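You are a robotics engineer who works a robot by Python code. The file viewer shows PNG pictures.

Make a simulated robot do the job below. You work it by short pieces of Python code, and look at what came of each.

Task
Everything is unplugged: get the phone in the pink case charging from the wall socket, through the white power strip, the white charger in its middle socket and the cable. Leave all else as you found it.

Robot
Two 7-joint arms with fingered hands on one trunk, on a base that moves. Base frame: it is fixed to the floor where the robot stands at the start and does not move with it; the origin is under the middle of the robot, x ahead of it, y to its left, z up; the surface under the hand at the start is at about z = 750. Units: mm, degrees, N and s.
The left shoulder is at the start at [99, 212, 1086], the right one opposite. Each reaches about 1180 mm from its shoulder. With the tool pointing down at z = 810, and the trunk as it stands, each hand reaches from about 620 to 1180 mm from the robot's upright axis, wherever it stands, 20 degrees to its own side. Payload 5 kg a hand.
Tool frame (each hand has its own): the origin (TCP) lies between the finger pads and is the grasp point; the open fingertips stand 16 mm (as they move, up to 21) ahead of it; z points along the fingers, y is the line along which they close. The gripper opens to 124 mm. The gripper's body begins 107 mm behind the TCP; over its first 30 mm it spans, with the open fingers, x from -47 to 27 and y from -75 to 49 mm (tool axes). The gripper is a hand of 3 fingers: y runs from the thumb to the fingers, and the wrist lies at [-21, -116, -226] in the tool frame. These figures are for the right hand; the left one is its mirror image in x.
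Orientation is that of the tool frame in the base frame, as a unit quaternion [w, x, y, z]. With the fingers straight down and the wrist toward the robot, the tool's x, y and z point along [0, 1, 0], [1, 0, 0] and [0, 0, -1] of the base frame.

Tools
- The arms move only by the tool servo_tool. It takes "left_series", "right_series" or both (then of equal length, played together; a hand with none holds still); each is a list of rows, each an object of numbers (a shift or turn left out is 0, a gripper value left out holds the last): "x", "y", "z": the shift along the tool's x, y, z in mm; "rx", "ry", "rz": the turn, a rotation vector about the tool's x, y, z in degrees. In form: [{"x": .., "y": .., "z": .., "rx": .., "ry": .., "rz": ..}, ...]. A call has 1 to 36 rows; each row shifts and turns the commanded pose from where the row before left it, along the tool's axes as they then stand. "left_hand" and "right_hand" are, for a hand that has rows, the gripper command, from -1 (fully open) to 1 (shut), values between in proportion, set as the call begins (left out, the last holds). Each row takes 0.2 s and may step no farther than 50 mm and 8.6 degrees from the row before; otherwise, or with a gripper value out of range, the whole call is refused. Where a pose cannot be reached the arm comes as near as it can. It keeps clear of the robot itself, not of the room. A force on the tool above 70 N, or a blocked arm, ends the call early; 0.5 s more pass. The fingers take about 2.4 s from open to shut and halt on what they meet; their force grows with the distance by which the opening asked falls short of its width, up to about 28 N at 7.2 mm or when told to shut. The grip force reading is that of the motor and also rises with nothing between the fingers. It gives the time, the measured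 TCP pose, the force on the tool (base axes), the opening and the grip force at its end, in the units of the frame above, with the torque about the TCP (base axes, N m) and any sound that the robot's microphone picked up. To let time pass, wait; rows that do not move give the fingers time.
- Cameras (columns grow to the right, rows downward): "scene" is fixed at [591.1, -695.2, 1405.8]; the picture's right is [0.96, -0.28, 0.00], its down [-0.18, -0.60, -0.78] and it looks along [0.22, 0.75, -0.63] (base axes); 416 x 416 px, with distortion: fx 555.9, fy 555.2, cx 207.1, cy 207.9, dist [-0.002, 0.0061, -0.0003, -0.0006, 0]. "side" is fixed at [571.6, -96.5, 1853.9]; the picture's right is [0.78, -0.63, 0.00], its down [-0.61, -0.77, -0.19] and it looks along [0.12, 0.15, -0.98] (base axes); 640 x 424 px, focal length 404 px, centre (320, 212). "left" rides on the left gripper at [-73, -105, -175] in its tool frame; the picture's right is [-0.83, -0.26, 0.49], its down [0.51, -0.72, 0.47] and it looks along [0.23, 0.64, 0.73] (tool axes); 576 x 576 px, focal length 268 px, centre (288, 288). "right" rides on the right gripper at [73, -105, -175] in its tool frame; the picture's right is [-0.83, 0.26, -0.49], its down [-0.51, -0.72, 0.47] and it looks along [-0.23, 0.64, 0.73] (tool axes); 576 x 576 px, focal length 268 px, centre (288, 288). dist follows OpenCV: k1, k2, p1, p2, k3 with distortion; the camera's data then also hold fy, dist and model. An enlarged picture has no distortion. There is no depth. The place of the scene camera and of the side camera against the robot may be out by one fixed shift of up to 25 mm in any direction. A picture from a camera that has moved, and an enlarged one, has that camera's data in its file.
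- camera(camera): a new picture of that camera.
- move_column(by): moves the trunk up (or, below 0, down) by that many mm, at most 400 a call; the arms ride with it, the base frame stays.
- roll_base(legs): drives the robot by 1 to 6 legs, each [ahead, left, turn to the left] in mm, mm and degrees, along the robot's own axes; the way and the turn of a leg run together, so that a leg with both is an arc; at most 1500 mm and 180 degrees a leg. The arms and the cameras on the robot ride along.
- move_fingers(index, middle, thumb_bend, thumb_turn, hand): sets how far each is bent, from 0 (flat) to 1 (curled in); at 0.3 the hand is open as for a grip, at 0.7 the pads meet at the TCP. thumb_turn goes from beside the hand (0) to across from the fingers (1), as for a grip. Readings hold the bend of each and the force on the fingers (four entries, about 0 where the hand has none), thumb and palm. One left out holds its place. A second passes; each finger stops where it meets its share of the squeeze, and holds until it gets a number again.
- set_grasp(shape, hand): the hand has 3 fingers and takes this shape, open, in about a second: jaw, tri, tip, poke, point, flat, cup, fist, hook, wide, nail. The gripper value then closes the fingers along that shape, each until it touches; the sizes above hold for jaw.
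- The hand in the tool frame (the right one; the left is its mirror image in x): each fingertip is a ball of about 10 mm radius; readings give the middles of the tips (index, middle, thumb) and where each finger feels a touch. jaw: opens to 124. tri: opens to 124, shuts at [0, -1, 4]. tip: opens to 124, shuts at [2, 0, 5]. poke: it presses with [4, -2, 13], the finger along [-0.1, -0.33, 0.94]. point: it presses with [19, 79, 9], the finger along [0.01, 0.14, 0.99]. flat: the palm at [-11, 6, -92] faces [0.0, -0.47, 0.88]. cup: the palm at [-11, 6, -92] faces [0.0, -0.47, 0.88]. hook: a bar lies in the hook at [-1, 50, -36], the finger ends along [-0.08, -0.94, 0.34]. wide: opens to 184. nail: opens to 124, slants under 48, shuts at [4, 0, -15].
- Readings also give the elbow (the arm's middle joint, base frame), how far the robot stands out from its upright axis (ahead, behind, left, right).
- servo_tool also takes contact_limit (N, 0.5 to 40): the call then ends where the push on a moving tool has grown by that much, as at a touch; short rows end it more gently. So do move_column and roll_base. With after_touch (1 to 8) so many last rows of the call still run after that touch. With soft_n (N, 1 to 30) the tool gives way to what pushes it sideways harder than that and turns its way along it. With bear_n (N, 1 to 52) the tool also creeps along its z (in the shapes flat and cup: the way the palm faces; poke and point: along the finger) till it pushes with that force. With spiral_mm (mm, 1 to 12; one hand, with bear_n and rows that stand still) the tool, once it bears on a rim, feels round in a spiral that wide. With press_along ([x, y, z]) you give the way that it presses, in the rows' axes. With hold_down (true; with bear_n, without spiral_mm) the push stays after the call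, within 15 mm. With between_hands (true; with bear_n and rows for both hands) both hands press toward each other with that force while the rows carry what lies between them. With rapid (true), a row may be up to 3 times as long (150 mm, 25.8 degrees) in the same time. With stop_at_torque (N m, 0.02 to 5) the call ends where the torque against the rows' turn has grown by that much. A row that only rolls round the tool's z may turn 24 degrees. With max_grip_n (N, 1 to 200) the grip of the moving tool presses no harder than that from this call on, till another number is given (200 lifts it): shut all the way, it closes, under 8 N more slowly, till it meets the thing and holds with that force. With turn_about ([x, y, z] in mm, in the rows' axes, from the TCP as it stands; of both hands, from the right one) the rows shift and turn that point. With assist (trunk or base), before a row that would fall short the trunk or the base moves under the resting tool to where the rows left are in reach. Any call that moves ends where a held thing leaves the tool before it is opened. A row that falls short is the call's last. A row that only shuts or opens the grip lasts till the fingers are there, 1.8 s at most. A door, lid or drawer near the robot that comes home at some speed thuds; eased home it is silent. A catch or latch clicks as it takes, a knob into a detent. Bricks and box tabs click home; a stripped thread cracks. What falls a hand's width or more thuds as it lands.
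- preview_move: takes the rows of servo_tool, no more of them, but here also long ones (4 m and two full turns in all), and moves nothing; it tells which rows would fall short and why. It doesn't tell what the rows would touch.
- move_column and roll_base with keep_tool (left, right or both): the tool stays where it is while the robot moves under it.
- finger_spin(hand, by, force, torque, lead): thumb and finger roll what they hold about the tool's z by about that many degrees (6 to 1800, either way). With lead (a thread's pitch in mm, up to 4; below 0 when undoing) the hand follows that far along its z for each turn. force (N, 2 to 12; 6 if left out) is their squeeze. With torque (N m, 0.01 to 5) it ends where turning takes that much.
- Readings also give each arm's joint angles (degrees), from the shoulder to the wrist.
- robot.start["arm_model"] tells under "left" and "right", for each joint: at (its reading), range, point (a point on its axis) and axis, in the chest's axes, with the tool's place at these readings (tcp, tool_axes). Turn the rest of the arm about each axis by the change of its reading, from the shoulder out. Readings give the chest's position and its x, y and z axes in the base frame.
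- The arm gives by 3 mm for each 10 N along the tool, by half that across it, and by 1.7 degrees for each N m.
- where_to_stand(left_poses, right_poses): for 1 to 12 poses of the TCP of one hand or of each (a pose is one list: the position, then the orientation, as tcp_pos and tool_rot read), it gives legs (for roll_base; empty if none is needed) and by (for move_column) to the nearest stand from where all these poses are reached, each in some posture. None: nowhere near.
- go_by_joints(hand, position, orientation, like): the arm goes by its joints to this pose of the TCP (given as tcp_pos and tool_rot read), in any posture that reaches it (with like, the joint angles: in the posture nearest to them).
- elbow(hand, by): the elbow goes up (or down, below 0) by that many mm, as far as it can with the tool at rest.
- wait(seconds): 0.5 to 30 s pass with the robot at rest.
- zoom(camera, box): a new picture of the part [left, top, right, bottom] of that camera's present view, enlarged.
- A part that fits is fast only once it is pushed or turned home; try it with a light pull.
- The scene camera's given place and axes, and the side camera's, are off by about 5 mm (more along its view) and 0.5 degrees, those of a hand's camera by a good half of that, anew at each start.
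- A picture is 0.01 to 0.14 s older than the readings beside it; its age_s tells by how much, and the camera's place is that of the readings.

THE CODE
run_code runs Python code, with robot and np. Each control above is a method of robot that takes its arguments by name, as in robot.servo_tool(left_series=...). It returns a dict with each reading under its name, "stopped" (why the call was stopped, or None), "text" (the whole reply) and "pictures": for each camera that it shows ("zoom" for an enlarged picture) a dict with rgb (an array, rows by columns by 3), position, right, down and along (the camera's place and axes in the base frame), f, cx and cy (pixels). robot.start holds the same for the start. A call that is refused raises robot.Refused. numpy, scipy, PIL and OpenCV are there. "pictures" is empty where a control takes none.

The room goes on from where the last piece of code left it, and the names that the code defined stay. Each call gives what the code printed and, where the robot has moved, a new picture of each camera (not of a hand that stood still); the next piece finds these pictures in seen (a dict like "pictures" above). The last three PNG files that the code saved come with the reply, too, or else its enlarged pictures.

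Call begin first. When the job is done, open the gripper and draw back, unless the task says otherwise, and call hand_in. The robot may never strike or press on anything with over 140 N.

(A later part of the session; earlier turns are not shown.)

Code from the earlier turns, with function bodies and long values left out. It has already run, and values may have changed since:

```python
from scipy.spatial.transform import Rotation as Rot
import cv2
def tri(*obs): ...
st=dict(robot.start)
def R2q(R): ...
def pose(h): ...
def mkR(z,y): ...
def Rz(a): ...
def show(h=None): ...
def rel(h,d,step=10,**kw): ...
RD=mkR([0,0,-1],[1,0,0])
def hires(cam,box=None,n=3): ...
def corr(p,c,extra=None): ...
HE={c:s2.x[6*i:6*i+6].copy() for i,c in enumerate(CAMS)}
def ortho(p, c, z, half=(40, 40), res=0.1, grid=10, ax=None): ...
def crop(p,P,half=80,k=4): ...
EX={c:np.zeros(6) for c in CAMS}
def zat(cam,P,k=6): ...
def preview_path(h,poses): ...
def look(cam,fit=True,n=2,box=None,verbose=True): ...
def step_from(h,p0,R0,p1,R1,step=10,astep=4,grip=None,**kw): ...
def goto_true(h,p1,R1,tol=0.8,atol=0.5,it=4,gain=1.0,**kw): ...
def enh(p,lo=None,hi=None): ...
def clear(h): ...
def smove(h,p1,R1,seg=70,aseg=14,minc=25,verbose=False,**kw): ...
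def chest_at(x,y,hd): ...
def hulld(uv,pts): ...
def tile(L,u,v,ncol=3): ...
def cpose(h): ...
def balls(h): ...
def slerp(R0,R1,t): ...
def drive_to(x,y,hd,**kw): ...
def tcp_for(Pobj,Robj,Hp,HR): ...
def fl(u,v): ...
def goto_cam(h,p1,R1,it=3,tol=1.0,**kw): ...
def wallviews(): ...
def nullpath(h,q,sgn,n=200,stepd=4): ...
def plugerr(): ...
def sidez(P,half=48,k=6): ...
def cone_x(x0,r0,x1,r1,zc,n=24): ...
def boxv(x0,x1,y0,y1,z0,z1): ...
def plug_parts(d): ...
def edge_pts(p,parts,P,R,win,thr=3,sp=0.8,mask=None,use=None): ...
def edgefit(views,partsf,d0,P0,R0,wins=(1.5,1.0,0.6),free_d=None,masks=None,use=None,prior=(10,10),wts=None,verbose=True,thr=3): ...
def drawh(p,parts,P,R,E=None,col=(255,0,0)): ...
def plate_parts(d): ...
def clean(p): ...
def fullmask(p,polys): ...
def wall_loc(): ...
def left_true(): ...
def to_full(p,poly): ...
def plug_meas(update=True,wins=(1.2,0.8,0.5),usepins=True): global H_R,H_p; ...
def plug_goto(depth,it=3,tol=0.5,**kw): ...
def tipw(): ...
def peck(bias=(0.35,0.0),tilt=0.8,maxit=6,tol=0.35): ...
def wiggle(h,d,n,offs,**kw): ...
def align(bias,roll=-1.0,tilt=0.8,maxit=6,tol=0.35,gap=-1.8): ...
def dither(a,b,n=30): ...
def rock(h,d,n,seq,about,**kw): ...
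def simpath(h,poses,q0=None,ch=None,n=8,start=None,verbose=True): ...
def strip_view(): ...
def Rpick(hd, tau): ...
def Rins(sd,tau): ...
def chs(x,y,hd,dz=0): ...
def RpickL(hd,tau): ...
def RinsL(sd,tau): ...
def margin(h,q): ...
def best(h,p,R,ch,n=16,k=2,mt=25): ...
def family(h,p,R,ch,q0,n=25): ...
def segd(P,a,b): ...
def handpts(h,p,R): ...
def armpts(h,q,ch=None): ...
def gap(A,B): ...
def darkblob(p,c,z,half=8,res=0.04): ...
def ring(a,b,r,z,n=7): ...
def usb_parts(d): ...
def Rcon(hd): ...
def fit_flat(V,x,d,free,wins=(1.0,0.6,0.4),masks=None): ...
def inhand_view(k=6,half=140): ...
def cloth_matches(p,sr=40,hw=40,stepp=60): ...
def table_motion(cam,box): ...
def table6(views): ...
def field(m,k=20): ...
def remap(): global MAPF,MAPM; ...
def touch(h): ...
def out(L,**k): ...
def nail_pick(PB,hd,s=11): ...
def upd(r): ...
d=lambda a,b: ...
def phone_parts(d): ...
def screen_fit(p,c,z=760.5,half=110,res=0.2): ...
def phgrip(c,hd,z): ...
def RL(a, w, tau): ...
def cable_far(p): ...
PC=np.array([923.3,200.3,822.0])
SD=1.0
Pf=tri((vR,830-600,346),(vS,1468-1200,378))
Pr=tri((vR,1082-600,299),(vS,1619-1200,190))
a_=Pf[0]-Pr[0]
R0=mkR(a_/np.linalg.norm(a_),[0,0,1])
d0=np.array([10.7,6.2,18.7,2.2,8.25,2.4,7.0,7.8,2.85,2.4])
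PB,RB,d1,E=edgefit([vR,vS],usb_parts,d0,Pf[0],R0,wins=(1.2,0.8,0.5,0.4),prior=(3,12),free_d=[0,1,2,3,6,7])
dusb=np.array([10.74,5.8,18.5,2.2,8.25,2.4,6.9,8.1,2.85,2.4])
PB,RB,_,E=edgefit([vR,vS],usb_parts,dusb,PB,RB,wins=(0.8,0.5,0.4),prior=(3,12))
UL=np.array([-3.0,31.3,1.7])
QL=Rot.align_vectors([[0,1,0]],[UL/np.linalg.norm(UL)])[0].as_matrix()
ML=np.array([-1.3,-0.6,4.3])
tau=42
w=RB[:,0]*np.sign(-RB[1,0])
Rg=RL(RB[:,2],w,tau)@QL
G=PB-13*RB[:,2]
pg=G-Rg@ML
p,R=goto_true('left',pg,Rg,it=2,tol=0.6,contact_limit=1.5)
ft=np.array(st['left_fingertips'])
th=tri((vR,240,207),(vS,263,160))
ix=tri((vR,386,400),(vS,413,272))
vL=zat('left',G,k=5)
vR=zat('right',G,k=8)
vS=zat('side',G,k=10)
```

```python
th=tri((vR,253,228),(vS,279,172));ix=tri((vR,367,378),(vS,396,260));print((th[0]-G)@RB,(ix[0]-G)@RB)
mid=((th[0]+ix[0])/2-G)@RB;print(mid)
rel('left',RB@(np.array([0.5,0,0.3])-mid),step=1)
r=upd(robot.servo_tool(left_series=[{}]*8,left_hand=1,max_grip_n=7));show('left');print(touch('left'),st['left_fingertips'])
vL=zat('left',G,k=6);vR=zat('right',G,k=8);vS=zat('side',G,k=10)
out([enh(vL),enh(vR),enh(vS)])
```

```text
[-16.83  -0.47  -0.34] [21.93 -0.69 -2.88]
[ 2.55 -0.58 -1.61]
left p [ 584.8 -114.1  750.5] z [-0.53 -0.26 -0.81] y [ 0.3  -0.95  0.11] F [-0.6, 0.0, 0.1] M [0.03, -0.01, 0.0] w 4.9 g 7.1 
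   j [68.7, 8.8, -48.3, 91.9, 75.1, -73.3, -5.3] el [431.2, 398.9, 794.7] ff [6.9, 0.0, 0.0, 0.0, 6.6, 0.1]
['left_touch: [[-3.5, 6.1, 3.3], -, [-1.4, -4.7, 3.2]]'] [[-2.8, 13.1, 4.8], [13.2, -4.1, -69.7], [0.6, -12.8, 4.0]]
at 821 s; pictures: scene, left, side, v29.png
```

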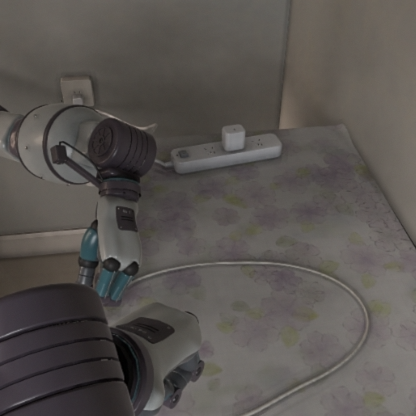

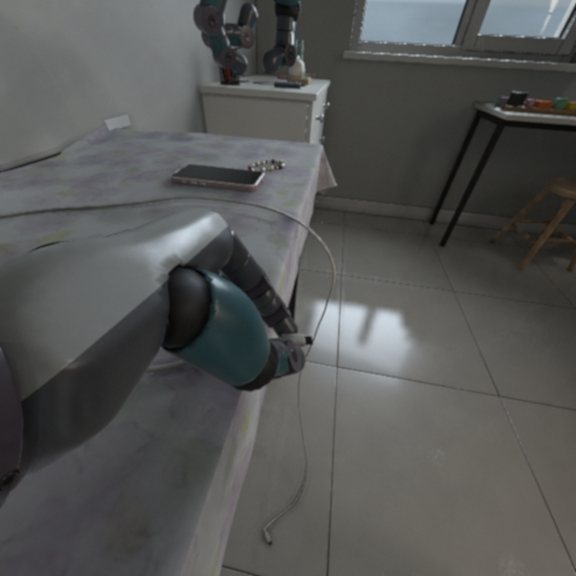

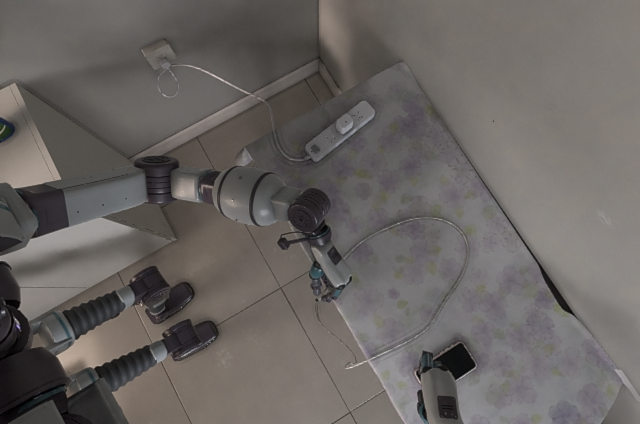

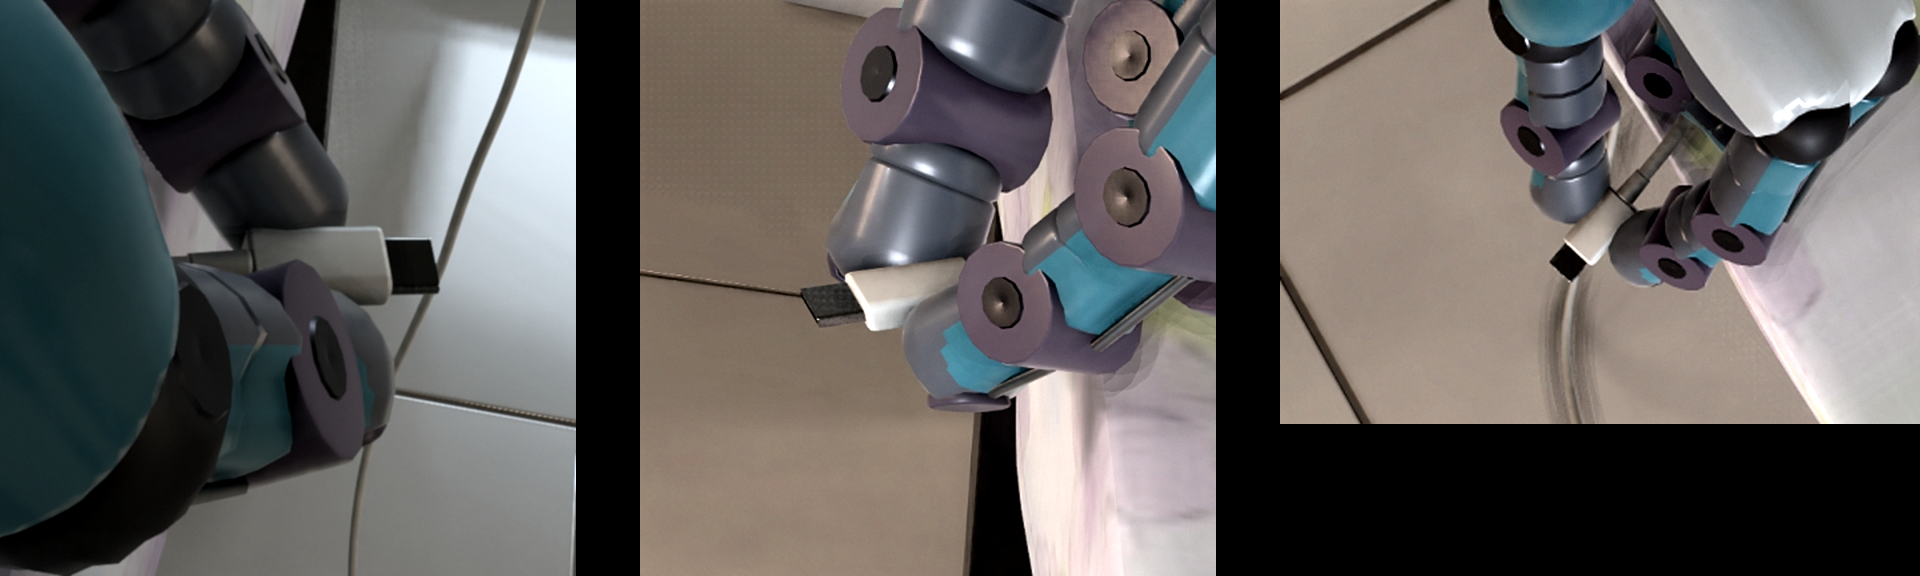

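```python
L=[]
for n in (13,20):
    r=upd(robot.servo_tool(left_series=[{}]*6,left_hand=1,max_grip_n=n));print(st['left_width'],st['left_finger forces'],touch('left'))
    L+=[enh(crop(zat('left',G,k=6),G,half=150,k=1)),enh(crop(zat('right',G,k=8),G,half=150,k=1))]
upd(robot.wait(seconds=3));print(st['left_width'],st['left_finger forces'],touch('left'))
L+=[enh(crop(zat('left',G,k=6),G,half=150,k=1)),enh(crop(zat('right',G,k=8),G,half=150,k=1))]
out(L,ncol=6)
```

```text
2.7 [12.0, 0.0, 0.0, 0.1, 11.6, 0.0] ['left_touch: [[-4.1, 6.0, 3.2], -, [-2.9, -5.2, 2.9]]']
2.6 [18.5, 0.0, 0.1, 0.0, 18.5, 0.0] ['left_touch: [[-2.4, 5.4, 2.8], -, [-1.8, -3.9, 2.9]]']
2.6 [18.4, 0.0, 0.0, 0.1, 18.5, 0.1] ['left_touch: [[-2.9, 5.2, 3.4], -, [-2.2, -3.8, 3.3]]']
at 826 s; pictures: scene, side, v30.png
```

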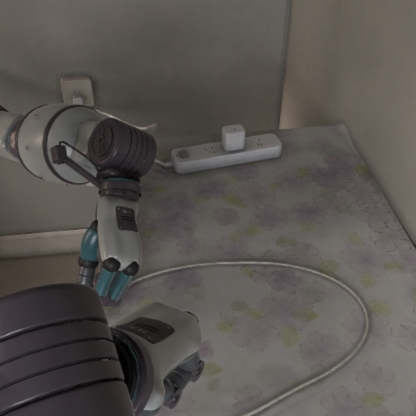

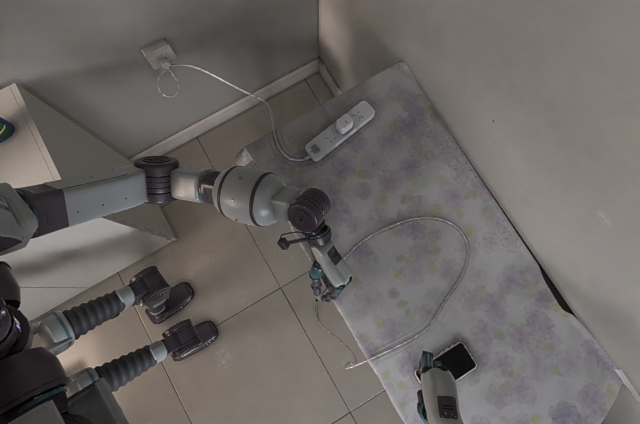

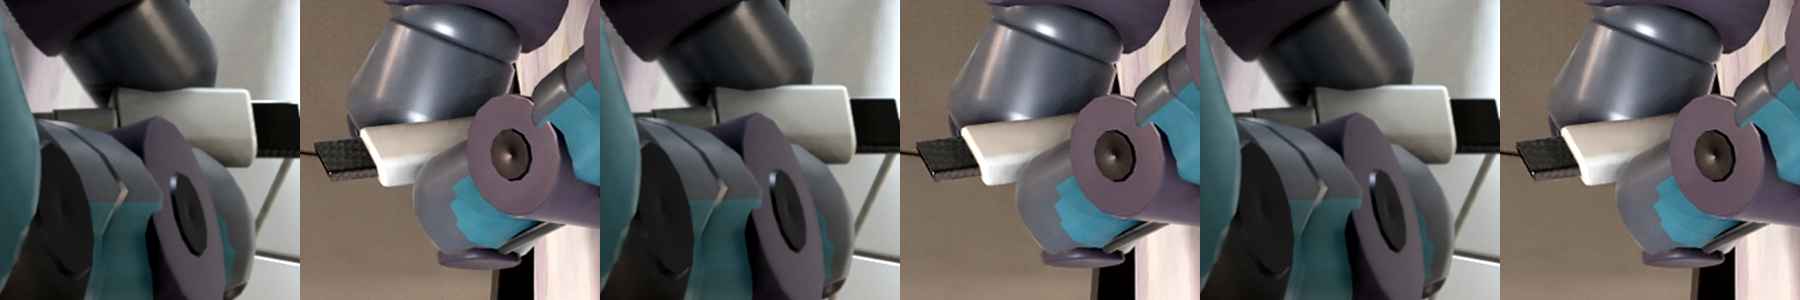

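```python
p,R=pose('left');Hp=R.T@(PB-p);HR=R.T@RB;print(Hp,HR)
def Rdown(sd): # connector pointing down, its x (width) toward -y of the strip
    return mkR([0,0,-1],Rz(sd)@[-1,0,0]) 
RI=Rdown(SD);print(RI)
def ihL():
    p,R=pose('left');EX['left']=np.zeros(6);c=p+R@Hp;return enh(crop(zat('left',c,k=6),c,half=150,k=1))
Wa=tcp_for([590,-100,810],RB,Hp,HR);Wb=tcp_for([700,60,880],slerp(RB,RI,0.45),Hp,HR);Wc=tcp_for([880,170,880],RI,Hp,HR)
simpath('left',[Wa,Wb,Wc,tcp_for(PC,RI,Hp,HR)]);print(preview_path('left',[Wa,Wb,Wc]))
L=[ihL()]
ok=smove('left',*Wa,step=8,astep=2);L.append(ihL())
ok=ok and smove('left',*Wb,step=10,astep=2);L.append(ihL());show('left');print(touch('left'))
out(L)
```

```text
[-10.33  -0.27  12.28] [[-0.09 -0.67 -0.74]
 [ 0.99 -0.02 -0.11]
 [ 0.06 -0.75  0.66]]
[[ 0.02 -1.    0.  ]
 [-1.   -0.02  0.  ]
 [ 0.    0.   -1.  ]]
[605. -95. 814.] [ 73.  10. -46.  94.  78. -77.  -2.] {'cab': 122, 'items': 81, 'table': 53, 'wallL': 389} [456. 407. 815.]
[709.  64. 893.] [ 79.  26. -42. 109.  68. -77. -17.] {'cab': 142, 'items': 73, 'table': 97, 'wallL': 260} [480. 535. 880.]
[878. 171. 896.] [ 76.  35. -42. 106.  50. -52. -49.] {'cab': 142, 'items': 53, 'table': 171, 'wallL': 192} [444. 608. 889.]
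[921. 202. 838.] [ 75.  36. -43.  98.  55. -44. -58.] {'cab': 135, 'items': 50, 'table': 113, 'wallL': 190} [437. 611. 884.]
every row is in reach
left fingertips at the last pose, as now bent (base frame): [[880.0, 158.0, 892.0], [833.0, 178.0, 953.0], [880.0, 182.0, 893.0]]
   >> ['heard: thud'] 831.9
STOPPED stopped in row 6 (left hand): the held thing left the tool; the commanded pose is now the measured one
left p [662.  -10.7 854.4] z [-0.22 -0.2  -0.95] y [ 0.25 -0.96  0.14] F [-0.2, 0.6, 0.3] M [0.01, 0.01, -0.01] w 0.1 g 19.9 
   j [76.8, 18.2, -43.7, 103.0, 72.5, -78.4, -8.2] el [476.3, 473.8, 850.2] ff [0.1, 0.1, 0.1, 0.0, 0.0, 0.0]
STOPPED stopped in row 6 (left hand): the held thing left the tool; the commanded pose is now the measured one
[]
at 832 s; pictures: scene, left, side, v31.png
```

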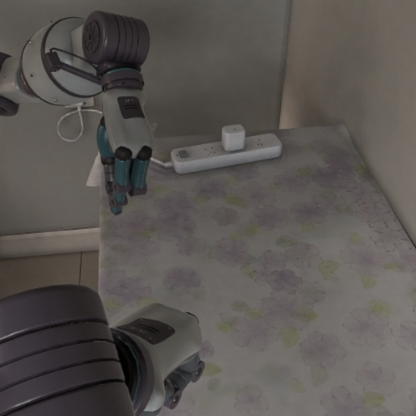

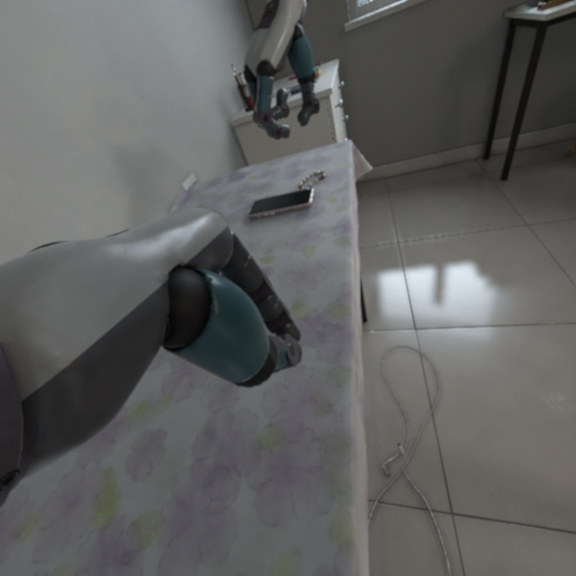

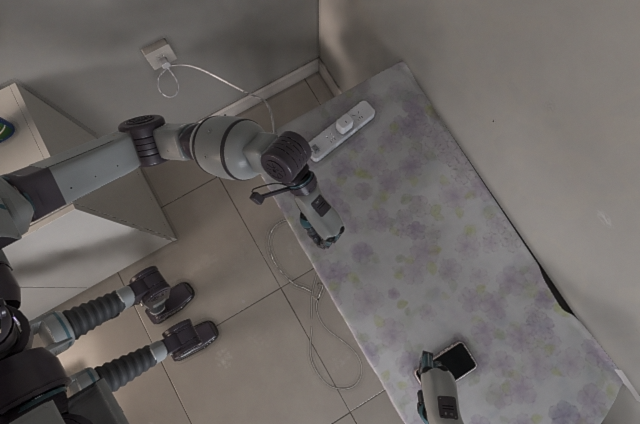

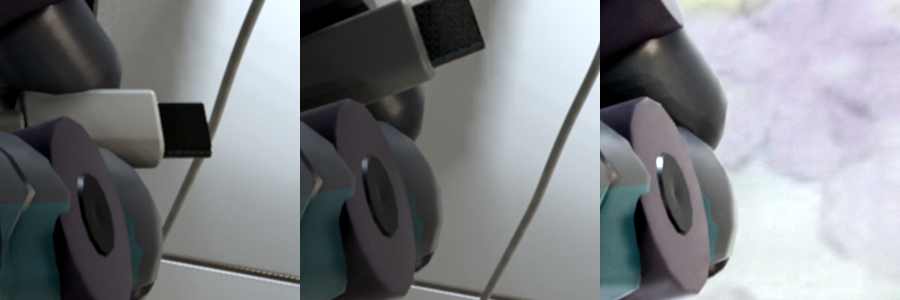

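```python
upd(robot.servo_tool(left_series=[{}]*2,left_hand=0.6,max_grip_n=200))
smove('left',[800,250,980],Rz(-30)@RD);smove('right',[700,-480,930],Rz(30)@RD)
pf=corr(hires('side',[200,180,440,339],n=3),HE['side'],EX['side']);pf2=corr(hires('side',[200,265,440,424],n=3),HE['side'],EX['side'])
o1=ortho(pf,[470,-170],2,half=(300,450),res=0.7,grid=50);o2=ortho(pf2,[470,-170],2,half=(300,450),res=0.7,grid=50)
m=cv2.erode((o1.sum(2)>0).astype(np.uint8),np.ones((5,5)))>0
out([np.where(m[...,None],o1,o2)]);print(st['trunk travel left (down, up)'],st['stands out'])
```

```text
[-354.0, 209.0] [827.0, 283.0, 569.0, 795.0]
at 843 s; pictures: scene, right, left, side, v32.png
```

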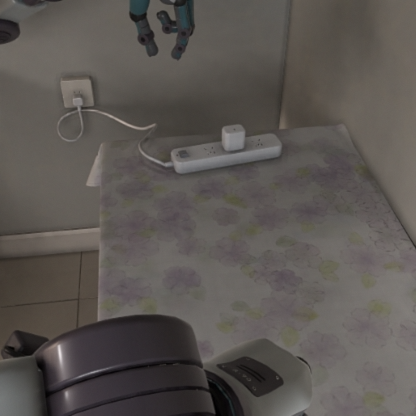

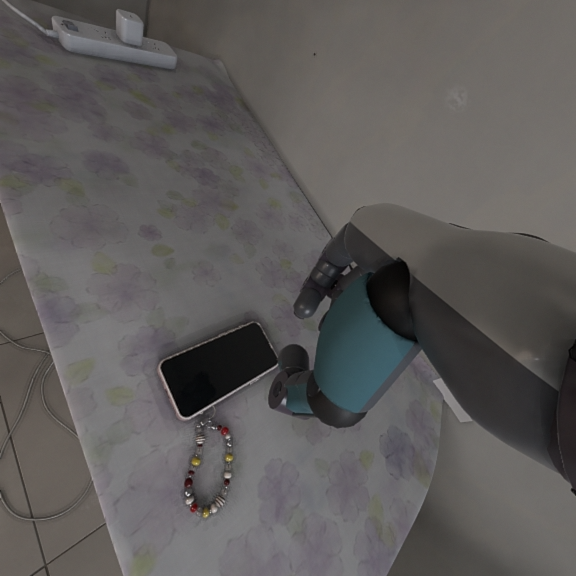

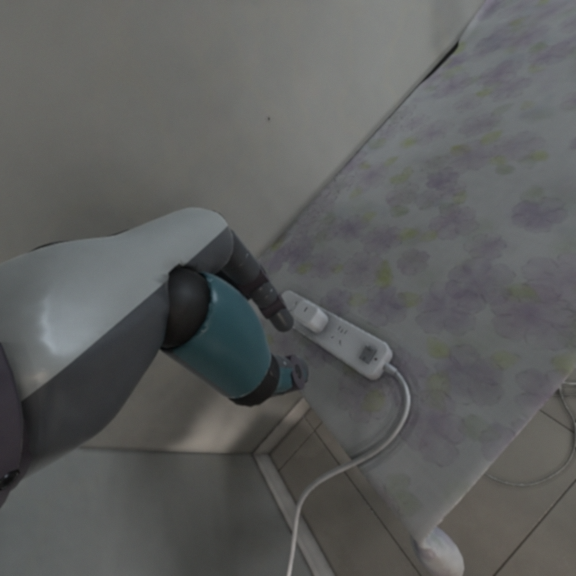

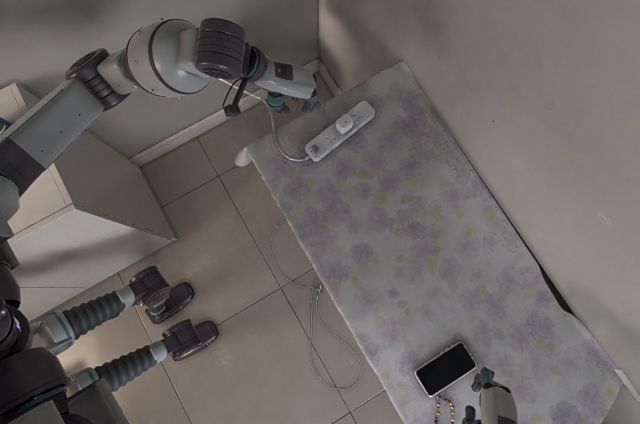

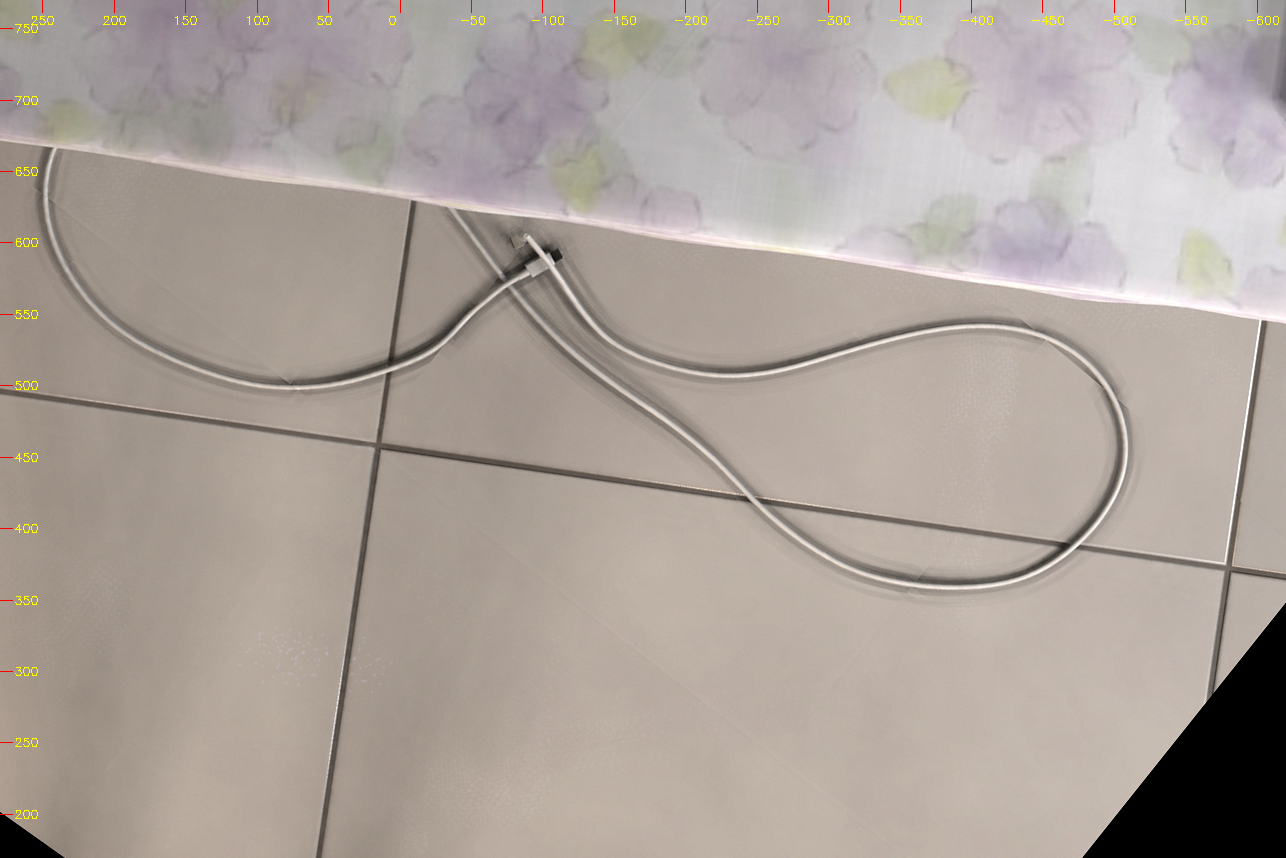

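```python
smove('left',[520,120,900],Rz(-60)@RD);EX['left']=np.zeros(6)
F0=np.array([592,-92,6.])
out([enh(crop(zat('side',F0,k=10),F0,half=100,k=3)),enh(crop(zat('left',F0,k=8),F0,half=100,k=3))]);show('left')
```

```text
left p [517.6 118.3 902.4] z [ 0.01 -0.01 -1.  ] y [ 0.5  -0.87  0.01] F [0.4, 0.5, -0.2] M [0.01, 0.01, 0.01] w 24.8 g 0.1 
   j [74.2, 32.5, -44.8, 140.2, 54.0, -93.2, 22.8] el [439.5, 588.1, 863.4] ff [0.1, 0.0, 0.0, 0.0, 0.1, 0.0]
at 849 s; pictures: scene, left, side, v33.png
```

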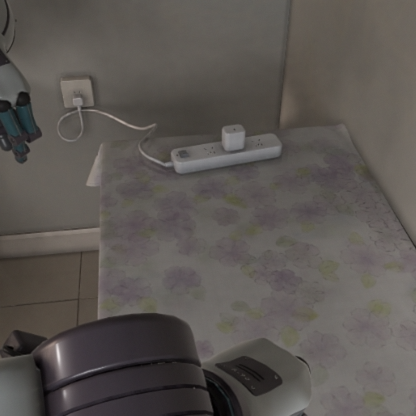

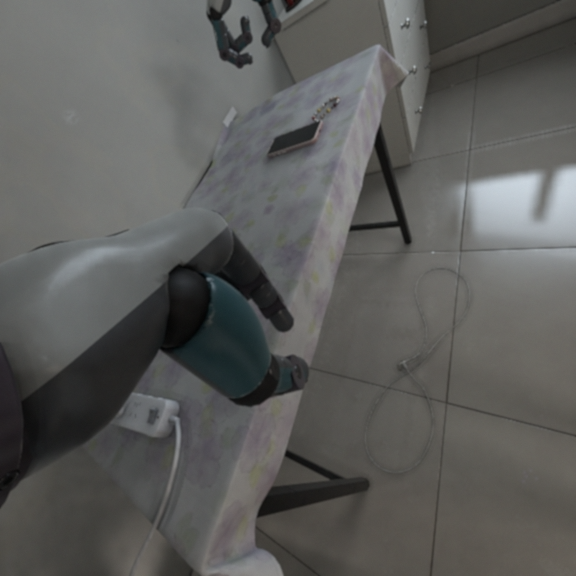

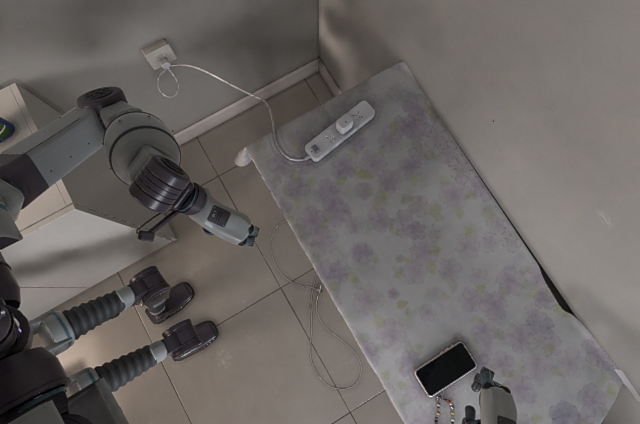

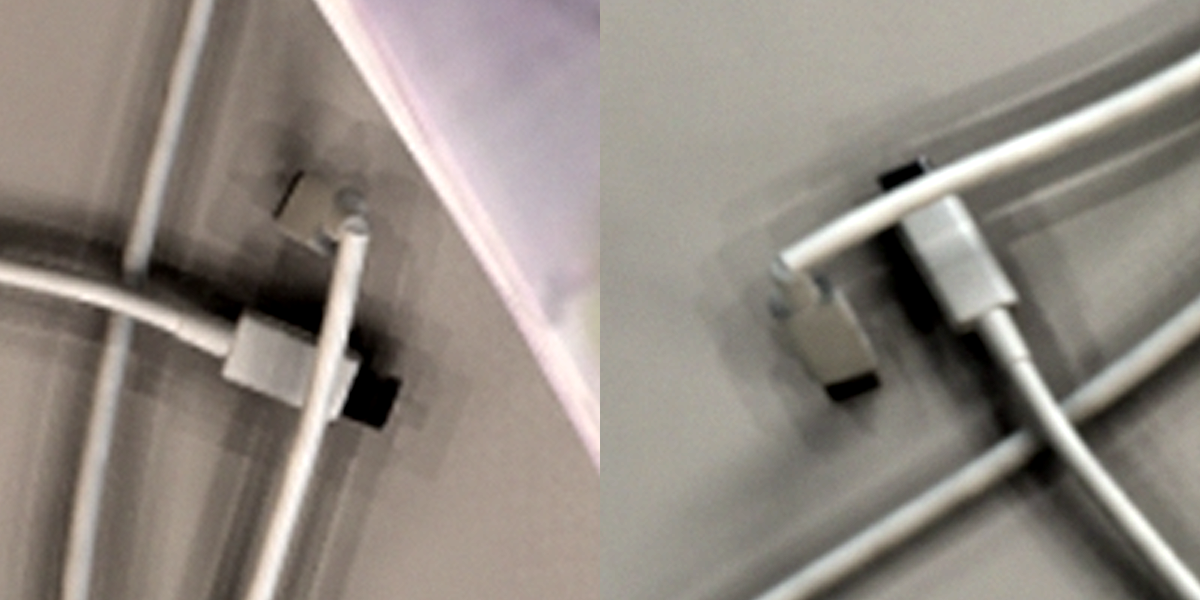

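```python
def P7(p,R): return [float(x) for x in np.r_[p,R2q(R)]]
for kw in (dict(left_poses=[P7([595,-88,18],RD),P7([560,-88,200],RD)]),dict(left_poses=[P7([595,-88,18],Rz(-90)@RD)]),dict(right_poses=[P7([595,-88,18],RD)]),
           dict(left_poses=[P7([595,-88,18],RD)],right_poses=[P7([540,-250,60],Rz(30)@RD)])):
    r=robot.where_to_stand(**kw);print(r['text'][:300])
print(st['chest position'],st['chest axes'],st['robot x, y, heading'])
```

```text
legs: [[0.0, -150.0, 0.0]]
by: -300.0
legs: [[75.0, -75.0, 0.0]]
by: -300.0
legs: []
by: -300.0
legs: [[0.0, -150.0, 0.0]]
by: -300.0
[92.6, 165.6, 1171.9] [[0.8428, -0.0607, -0.5347], [0.0719, 0.9974, 0.0], [0.5333, -0.0384, 0.845]] [26.1, 170.5, -3.8]
at 849 s; pictures: scene, side
```

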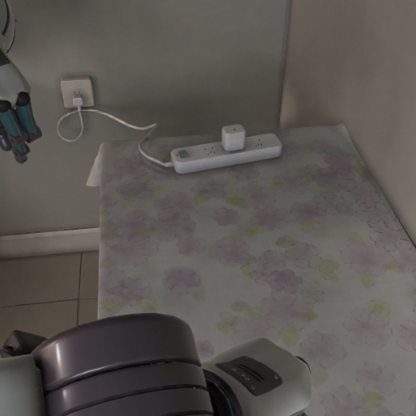

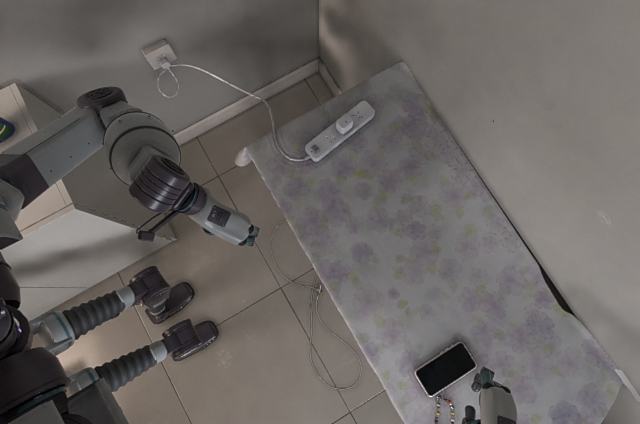

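```python
smove('right',[660,-200,950],Rz(0)@RD)
smove('left',[640,330,930],Rz(-15)@RD)
drive_to(-60,30,-4);drive_to(-140,-110,-8)
show();print(clear('left'),clear('right'),st['stands out'])
```

```text
base [-65.4, 29.6, -4.0] None []
base [-140.0, -111.4, -8.0] None []
left p [485.8   4.  928.9] z [-0.    0.01 -1.  ] y [ 0.95 -0.33 -0.  ] F [0.1, -0.1, 0.4] M [-0.01, 0.04, 0.0] w 24.8 g 0.2 
   j [68.7, 50.8, -28.0, 136.4, 48.4, -97.2, 43.3] el [237.8, 412.7, 928.4] ff [0.0, 0.0, 0.0, 0.0, 0.0, 0.0]
right p [ 471.7 -526.   949.5] z [ 0.  0. -1.] y [ 1.   -0.07  0.  ] F [0.1, 0.2, -0.1] M [0.02, -0.02, -0.02] w 27.4 g 0.0 
   j [128.2, 75.9, -95.1, 125.8, 63.2, -65.0, 52.6] el [0.2, -804.5, 1175.5] ff [0.1, 0.0, 0.0, 0.1, 0.0, 0.1]
{'cab': 86, 'items': 59, 'table': 365, 'wallL': 412} {'cab': 868, 'items': 810, 'table': 386, 'wallL': 1195} [737.0, 283.0, 664.0, 750.0]
at 864 s; pictures: scene, right, left, side
```

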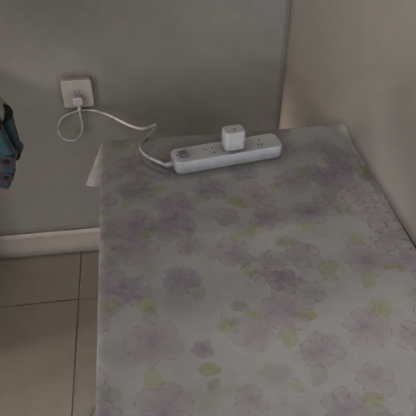

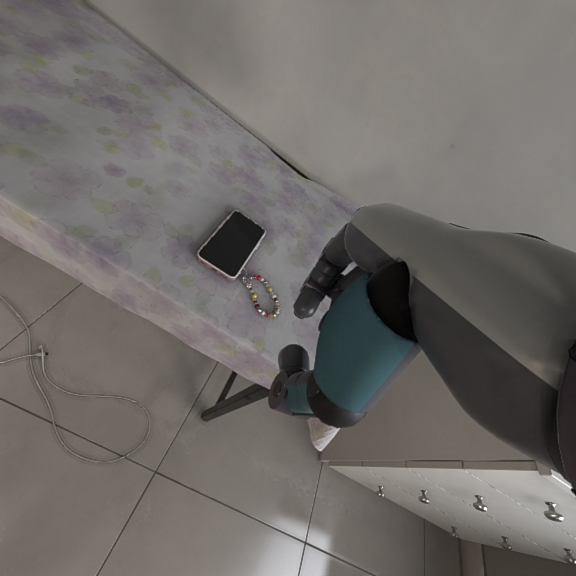

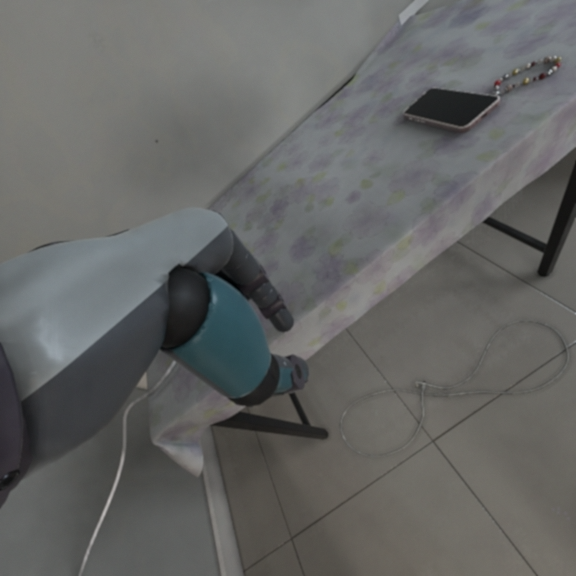

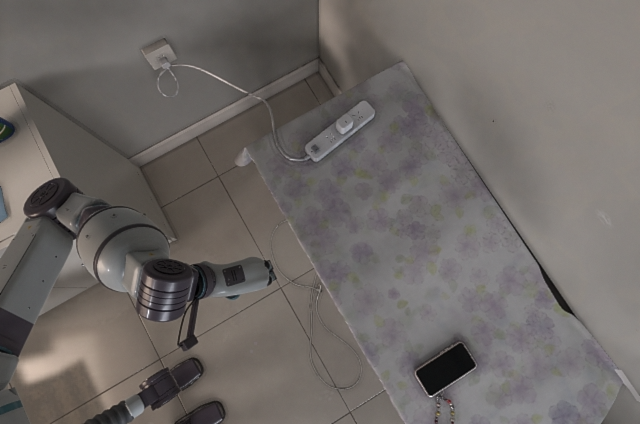

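```python
p,R=pose('right');smove('right',p+[0,70,-30],R)
drive_to(-240,-250,-8)
show();print(clear('left'),clear('right'))
for i in range(3):
    r=upd(robot.move_column(by=-105));print(r['stopped'],st['chest position'],pose('left')[0],pose('right')[0],clear('left'),clear('right'),st['left_elbow'],st['right_elbow'])
    if r['stopped'] or min(clear('left').values())<60: break
print(st['chest axes'],st['stands out'],st['trunk travel left (down, up)'])
```

```text
base [-241.3, -249.1, -8.3] None []
left p [ 385.4 -135.3  930.1] z [-0.    0.01 -1.  ] y [ 0.94 -0.33 -0.  ] F [-0.8, -0.4, -0.8] M [0.05, 0.01, -0.01] w 24.8 g 0.0 
   j [68.4, 50.8, -28.1, 136.4, 48.2, -96.9, 43.2] el [136.4, 275.1, 931.0] ff [0.0, 0.1, 0.0, 0.0, 0.0, 0.0]
right p [ 368.5 -596.2  920.4] z [ 0.  0. -1.] y [ 1.   -0.08  0.  ] F [-0.3, 0.5, 0.9] M [0.02, 0.01, -0.03] w 27.4 g 0.1 
   j [124.7, 69.5, -95.8, 129.3, 56.1, -67.5, 63.5] el [-48.9, -933.6, 1170.3] ff [0.1, 0.0, 0.0, 0.1, 0.1, 0.0]
{'cab': 195, 'items': 160, 'table': 426, 'wallL': 562} {'cab': 1009, 'items': 959, 'table': 407, 'wallL': 1345}
None [-153.4, -261.2, 1075.9] [ 385.1 -135.2  825.3] [ 368.6 -595.9  816.2] {'cab': 175, 'items': 176, 'table': 360, 'wallL': 578} {'cab': 978, 'items': 946, 'table': 330, 'wallL': 1343} [138.8, 258.8, 799.9] [-44.6, -918.8, 938.9]
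None [-123.1, -266.7, 965.9] [ 384.8 -134.3  720. ] [ 369.5 -595.5  711.6] {'cab': 177, 'items': 181, 'table': 309, 'wallL': 580} {'cab': 956, 'items': 945, 'table': 268, 'wallL': 1345} [159.8, 253.7, 673.8] [-25.6, -890.3, 741.4]
None [-90.8, -271.9, 857.8] [ 395.9 -135.8  586.4] [ 369.  -595.4  606.6] {'cab': 176, 'items': 184, 'table': 246, 'wallL': 580} {'cab': 946, 'items': 945, 'table': 227, 'wallL': 1346} [175.1, 252.0, 557.7] [-4.8, -884.8, 602.4]
[[0.6704, -0.0975, -0.7356], [0.1438, 0.9896, -0.0001], [0.7279, -0.1057, 0.6775]] [728.0, 300.0, 647.0, 689.0] [-43.0, 520.0]
at 874 s; pictures: scene, right, left, side
```

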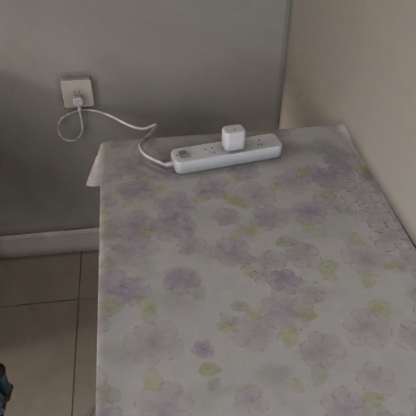

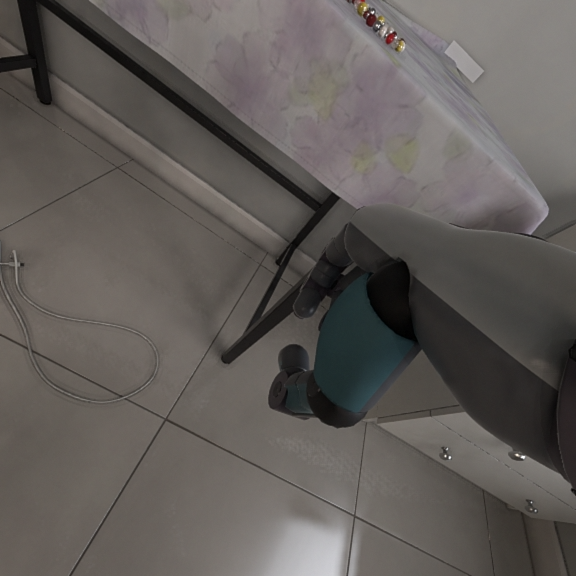

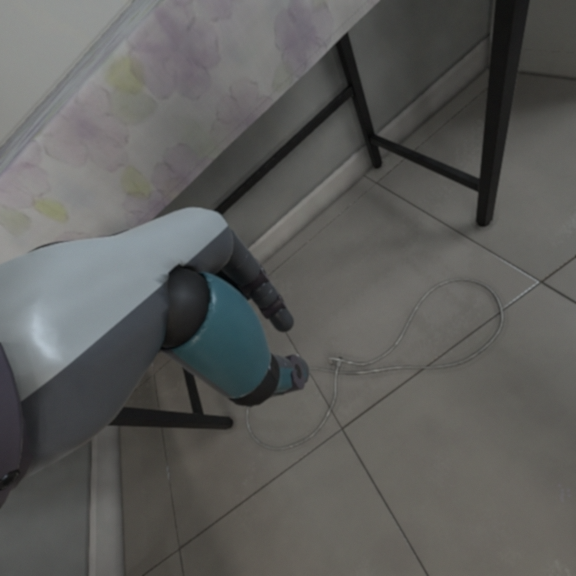

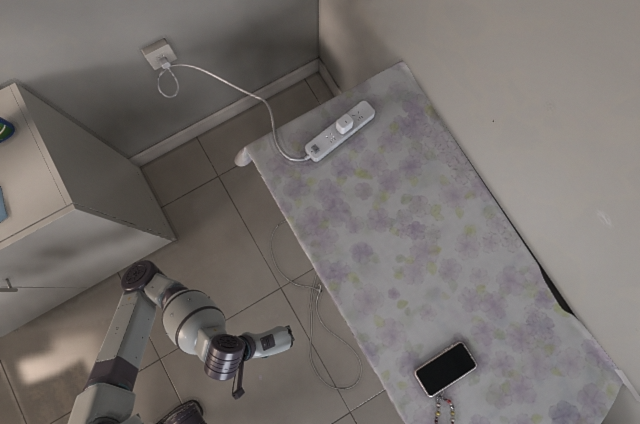

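```python
ch=chest_at(-40,-200,-8)
for yaw in (0,-45,45): print(yaw);best('left',[595,-88,18],Rz(yaw)@RD,ch,k=1)
best('right',[560,-250,100],Rz(40)@RD,ch,k=1)
ok=smove('left',[370,-50,200],Rz(-10)@RD) and smove('right',[330,-470,200],Rz(20)@RD)
show()
if ok: drive_to(-50,-205,-8)
show();print(clear('left'),clear('right'),st['stands out'])
```

```text
0
     m 51 [ 65.  43. -74.  93. -11. -53.  92.] 180 [316. 265. 488.]
-45
     m 55 [ 58.  44. -58.  89.  27. -24.  14.] 151 [281. 283. 489.]
45
     m 39 [ 44.  18. -33.  89. -25. -76.  94.] 299 [171. 111. 380.]
     m 45 [ 66.  31. -67.  99.  18. -43.  19.] 201 [ 215. -671.  444.]
left p [368.8 -51.9 197.9] z [-0.   -0.01 -1.  ] y [ 0.98 -0.18 -0.  ] F [-0.2, -0.5, 0.4] M [0.0, 0.01, -0.03] w 24.8 g 0.1 
   j [32.2, 49.5, -25.2, 120.2, 7.4, -53.0, 48.3] el [-46.9, 295.9, 521.9] ff [0.0, 0.0, 0.0, 0.0, 0.1, 0.0]
right p [ 328.6 -470.9  203.8] z [-0.   -0.01 -1.  ] y [ 0.94  0.34 -0.  ] F [-0.9, 0.4, 0.0] M [0.03, 0.03, -0.01] w 27.4 g 0.0 
   j [47.9, 43.5, -40.8, 118.3, 17.0, -53.2, 25.0] el [-123.4, -797.0, 479.7] ff [0.0, 0.1, 0.1, 0.0, 0.0, 0.1]
base [-50.1, -205.0, -7.7] None []
left p [558.6  -3.9 197.3] z [-0.   -0.01 -1.  ] y [ 0.99 -0.17 -0.  ] F [0.5, -0.3, -0.2] M [-0.02, -0.01, -0.02] w 24.8 g 0.0 
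   j [32.1, 49.6, -25.1, 120.2, 7.4, -52.9, 48.3] el [138.6, 338.0, 525.5] ff [0.0, 0.0, 0.0, 0.0, 0.0, 0.0]
right p [ 520.  -422.9  202.1] z [-0. -0. -1.] y [ 0.94  0.35 -0.  ] F [0.0, 0.3, -0.2] M [0.0, 0.02, -0.01] w 27.4 g 0.1 
   j [47.9, 43.5, -40.8, 118.3, 17.0, -53.2, 25.1] el [72.1, -751.0, 477.3] ff [0.0, 0.0, 0.0, 0.0, 0.0, 0.0]
{'cab': 97, 'items': 97, 'table': 192, 'wallL': 499} {'cab': 872, 'items': 874, 'table': 157, 'wallL': 1227} [664.0, 300.0, 664.0, 618.0]
at 892 s; pictures: scene, right, left, side
```

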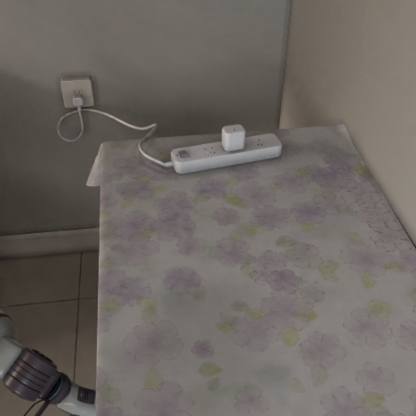

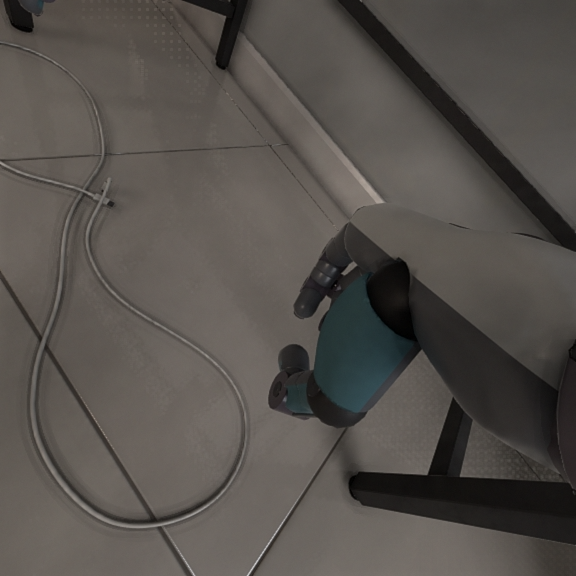

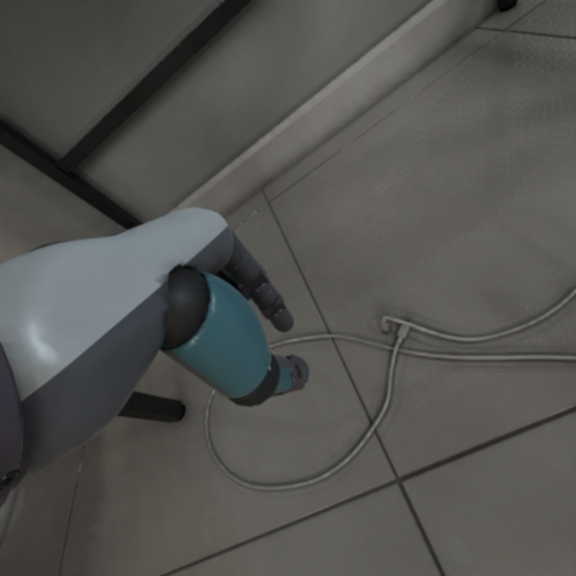

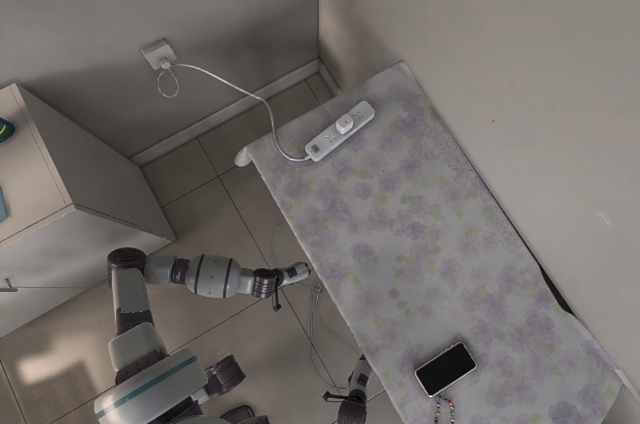

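```python
smove('left',[610,30,70],Rz(-15)@RD);smove('right',[640,-260,70],Rz(35)@RD)
EX['left']=np.zeros(6);EX['right']=np.zeros(6)
F0=np.array([595,-92,14.])
vL=clean(enh(crop(zat('left',F0,k=5),F0,half=200,k=2)));vR=clean(enh(crop(zat('right',F0,k=5),F0,half=200,k=2)))
out([vL,vR]);print(clear('left'),vL['position'],vR['position'])
```

```text
{'cab': 123, 'items': 132, 'table': 259, 'wallL': 526} [488.94 -13.89 244.39] [ 510.32 -262.03  243.13]
at 901 s; pictures: scene, right, left, side, v34.png
```

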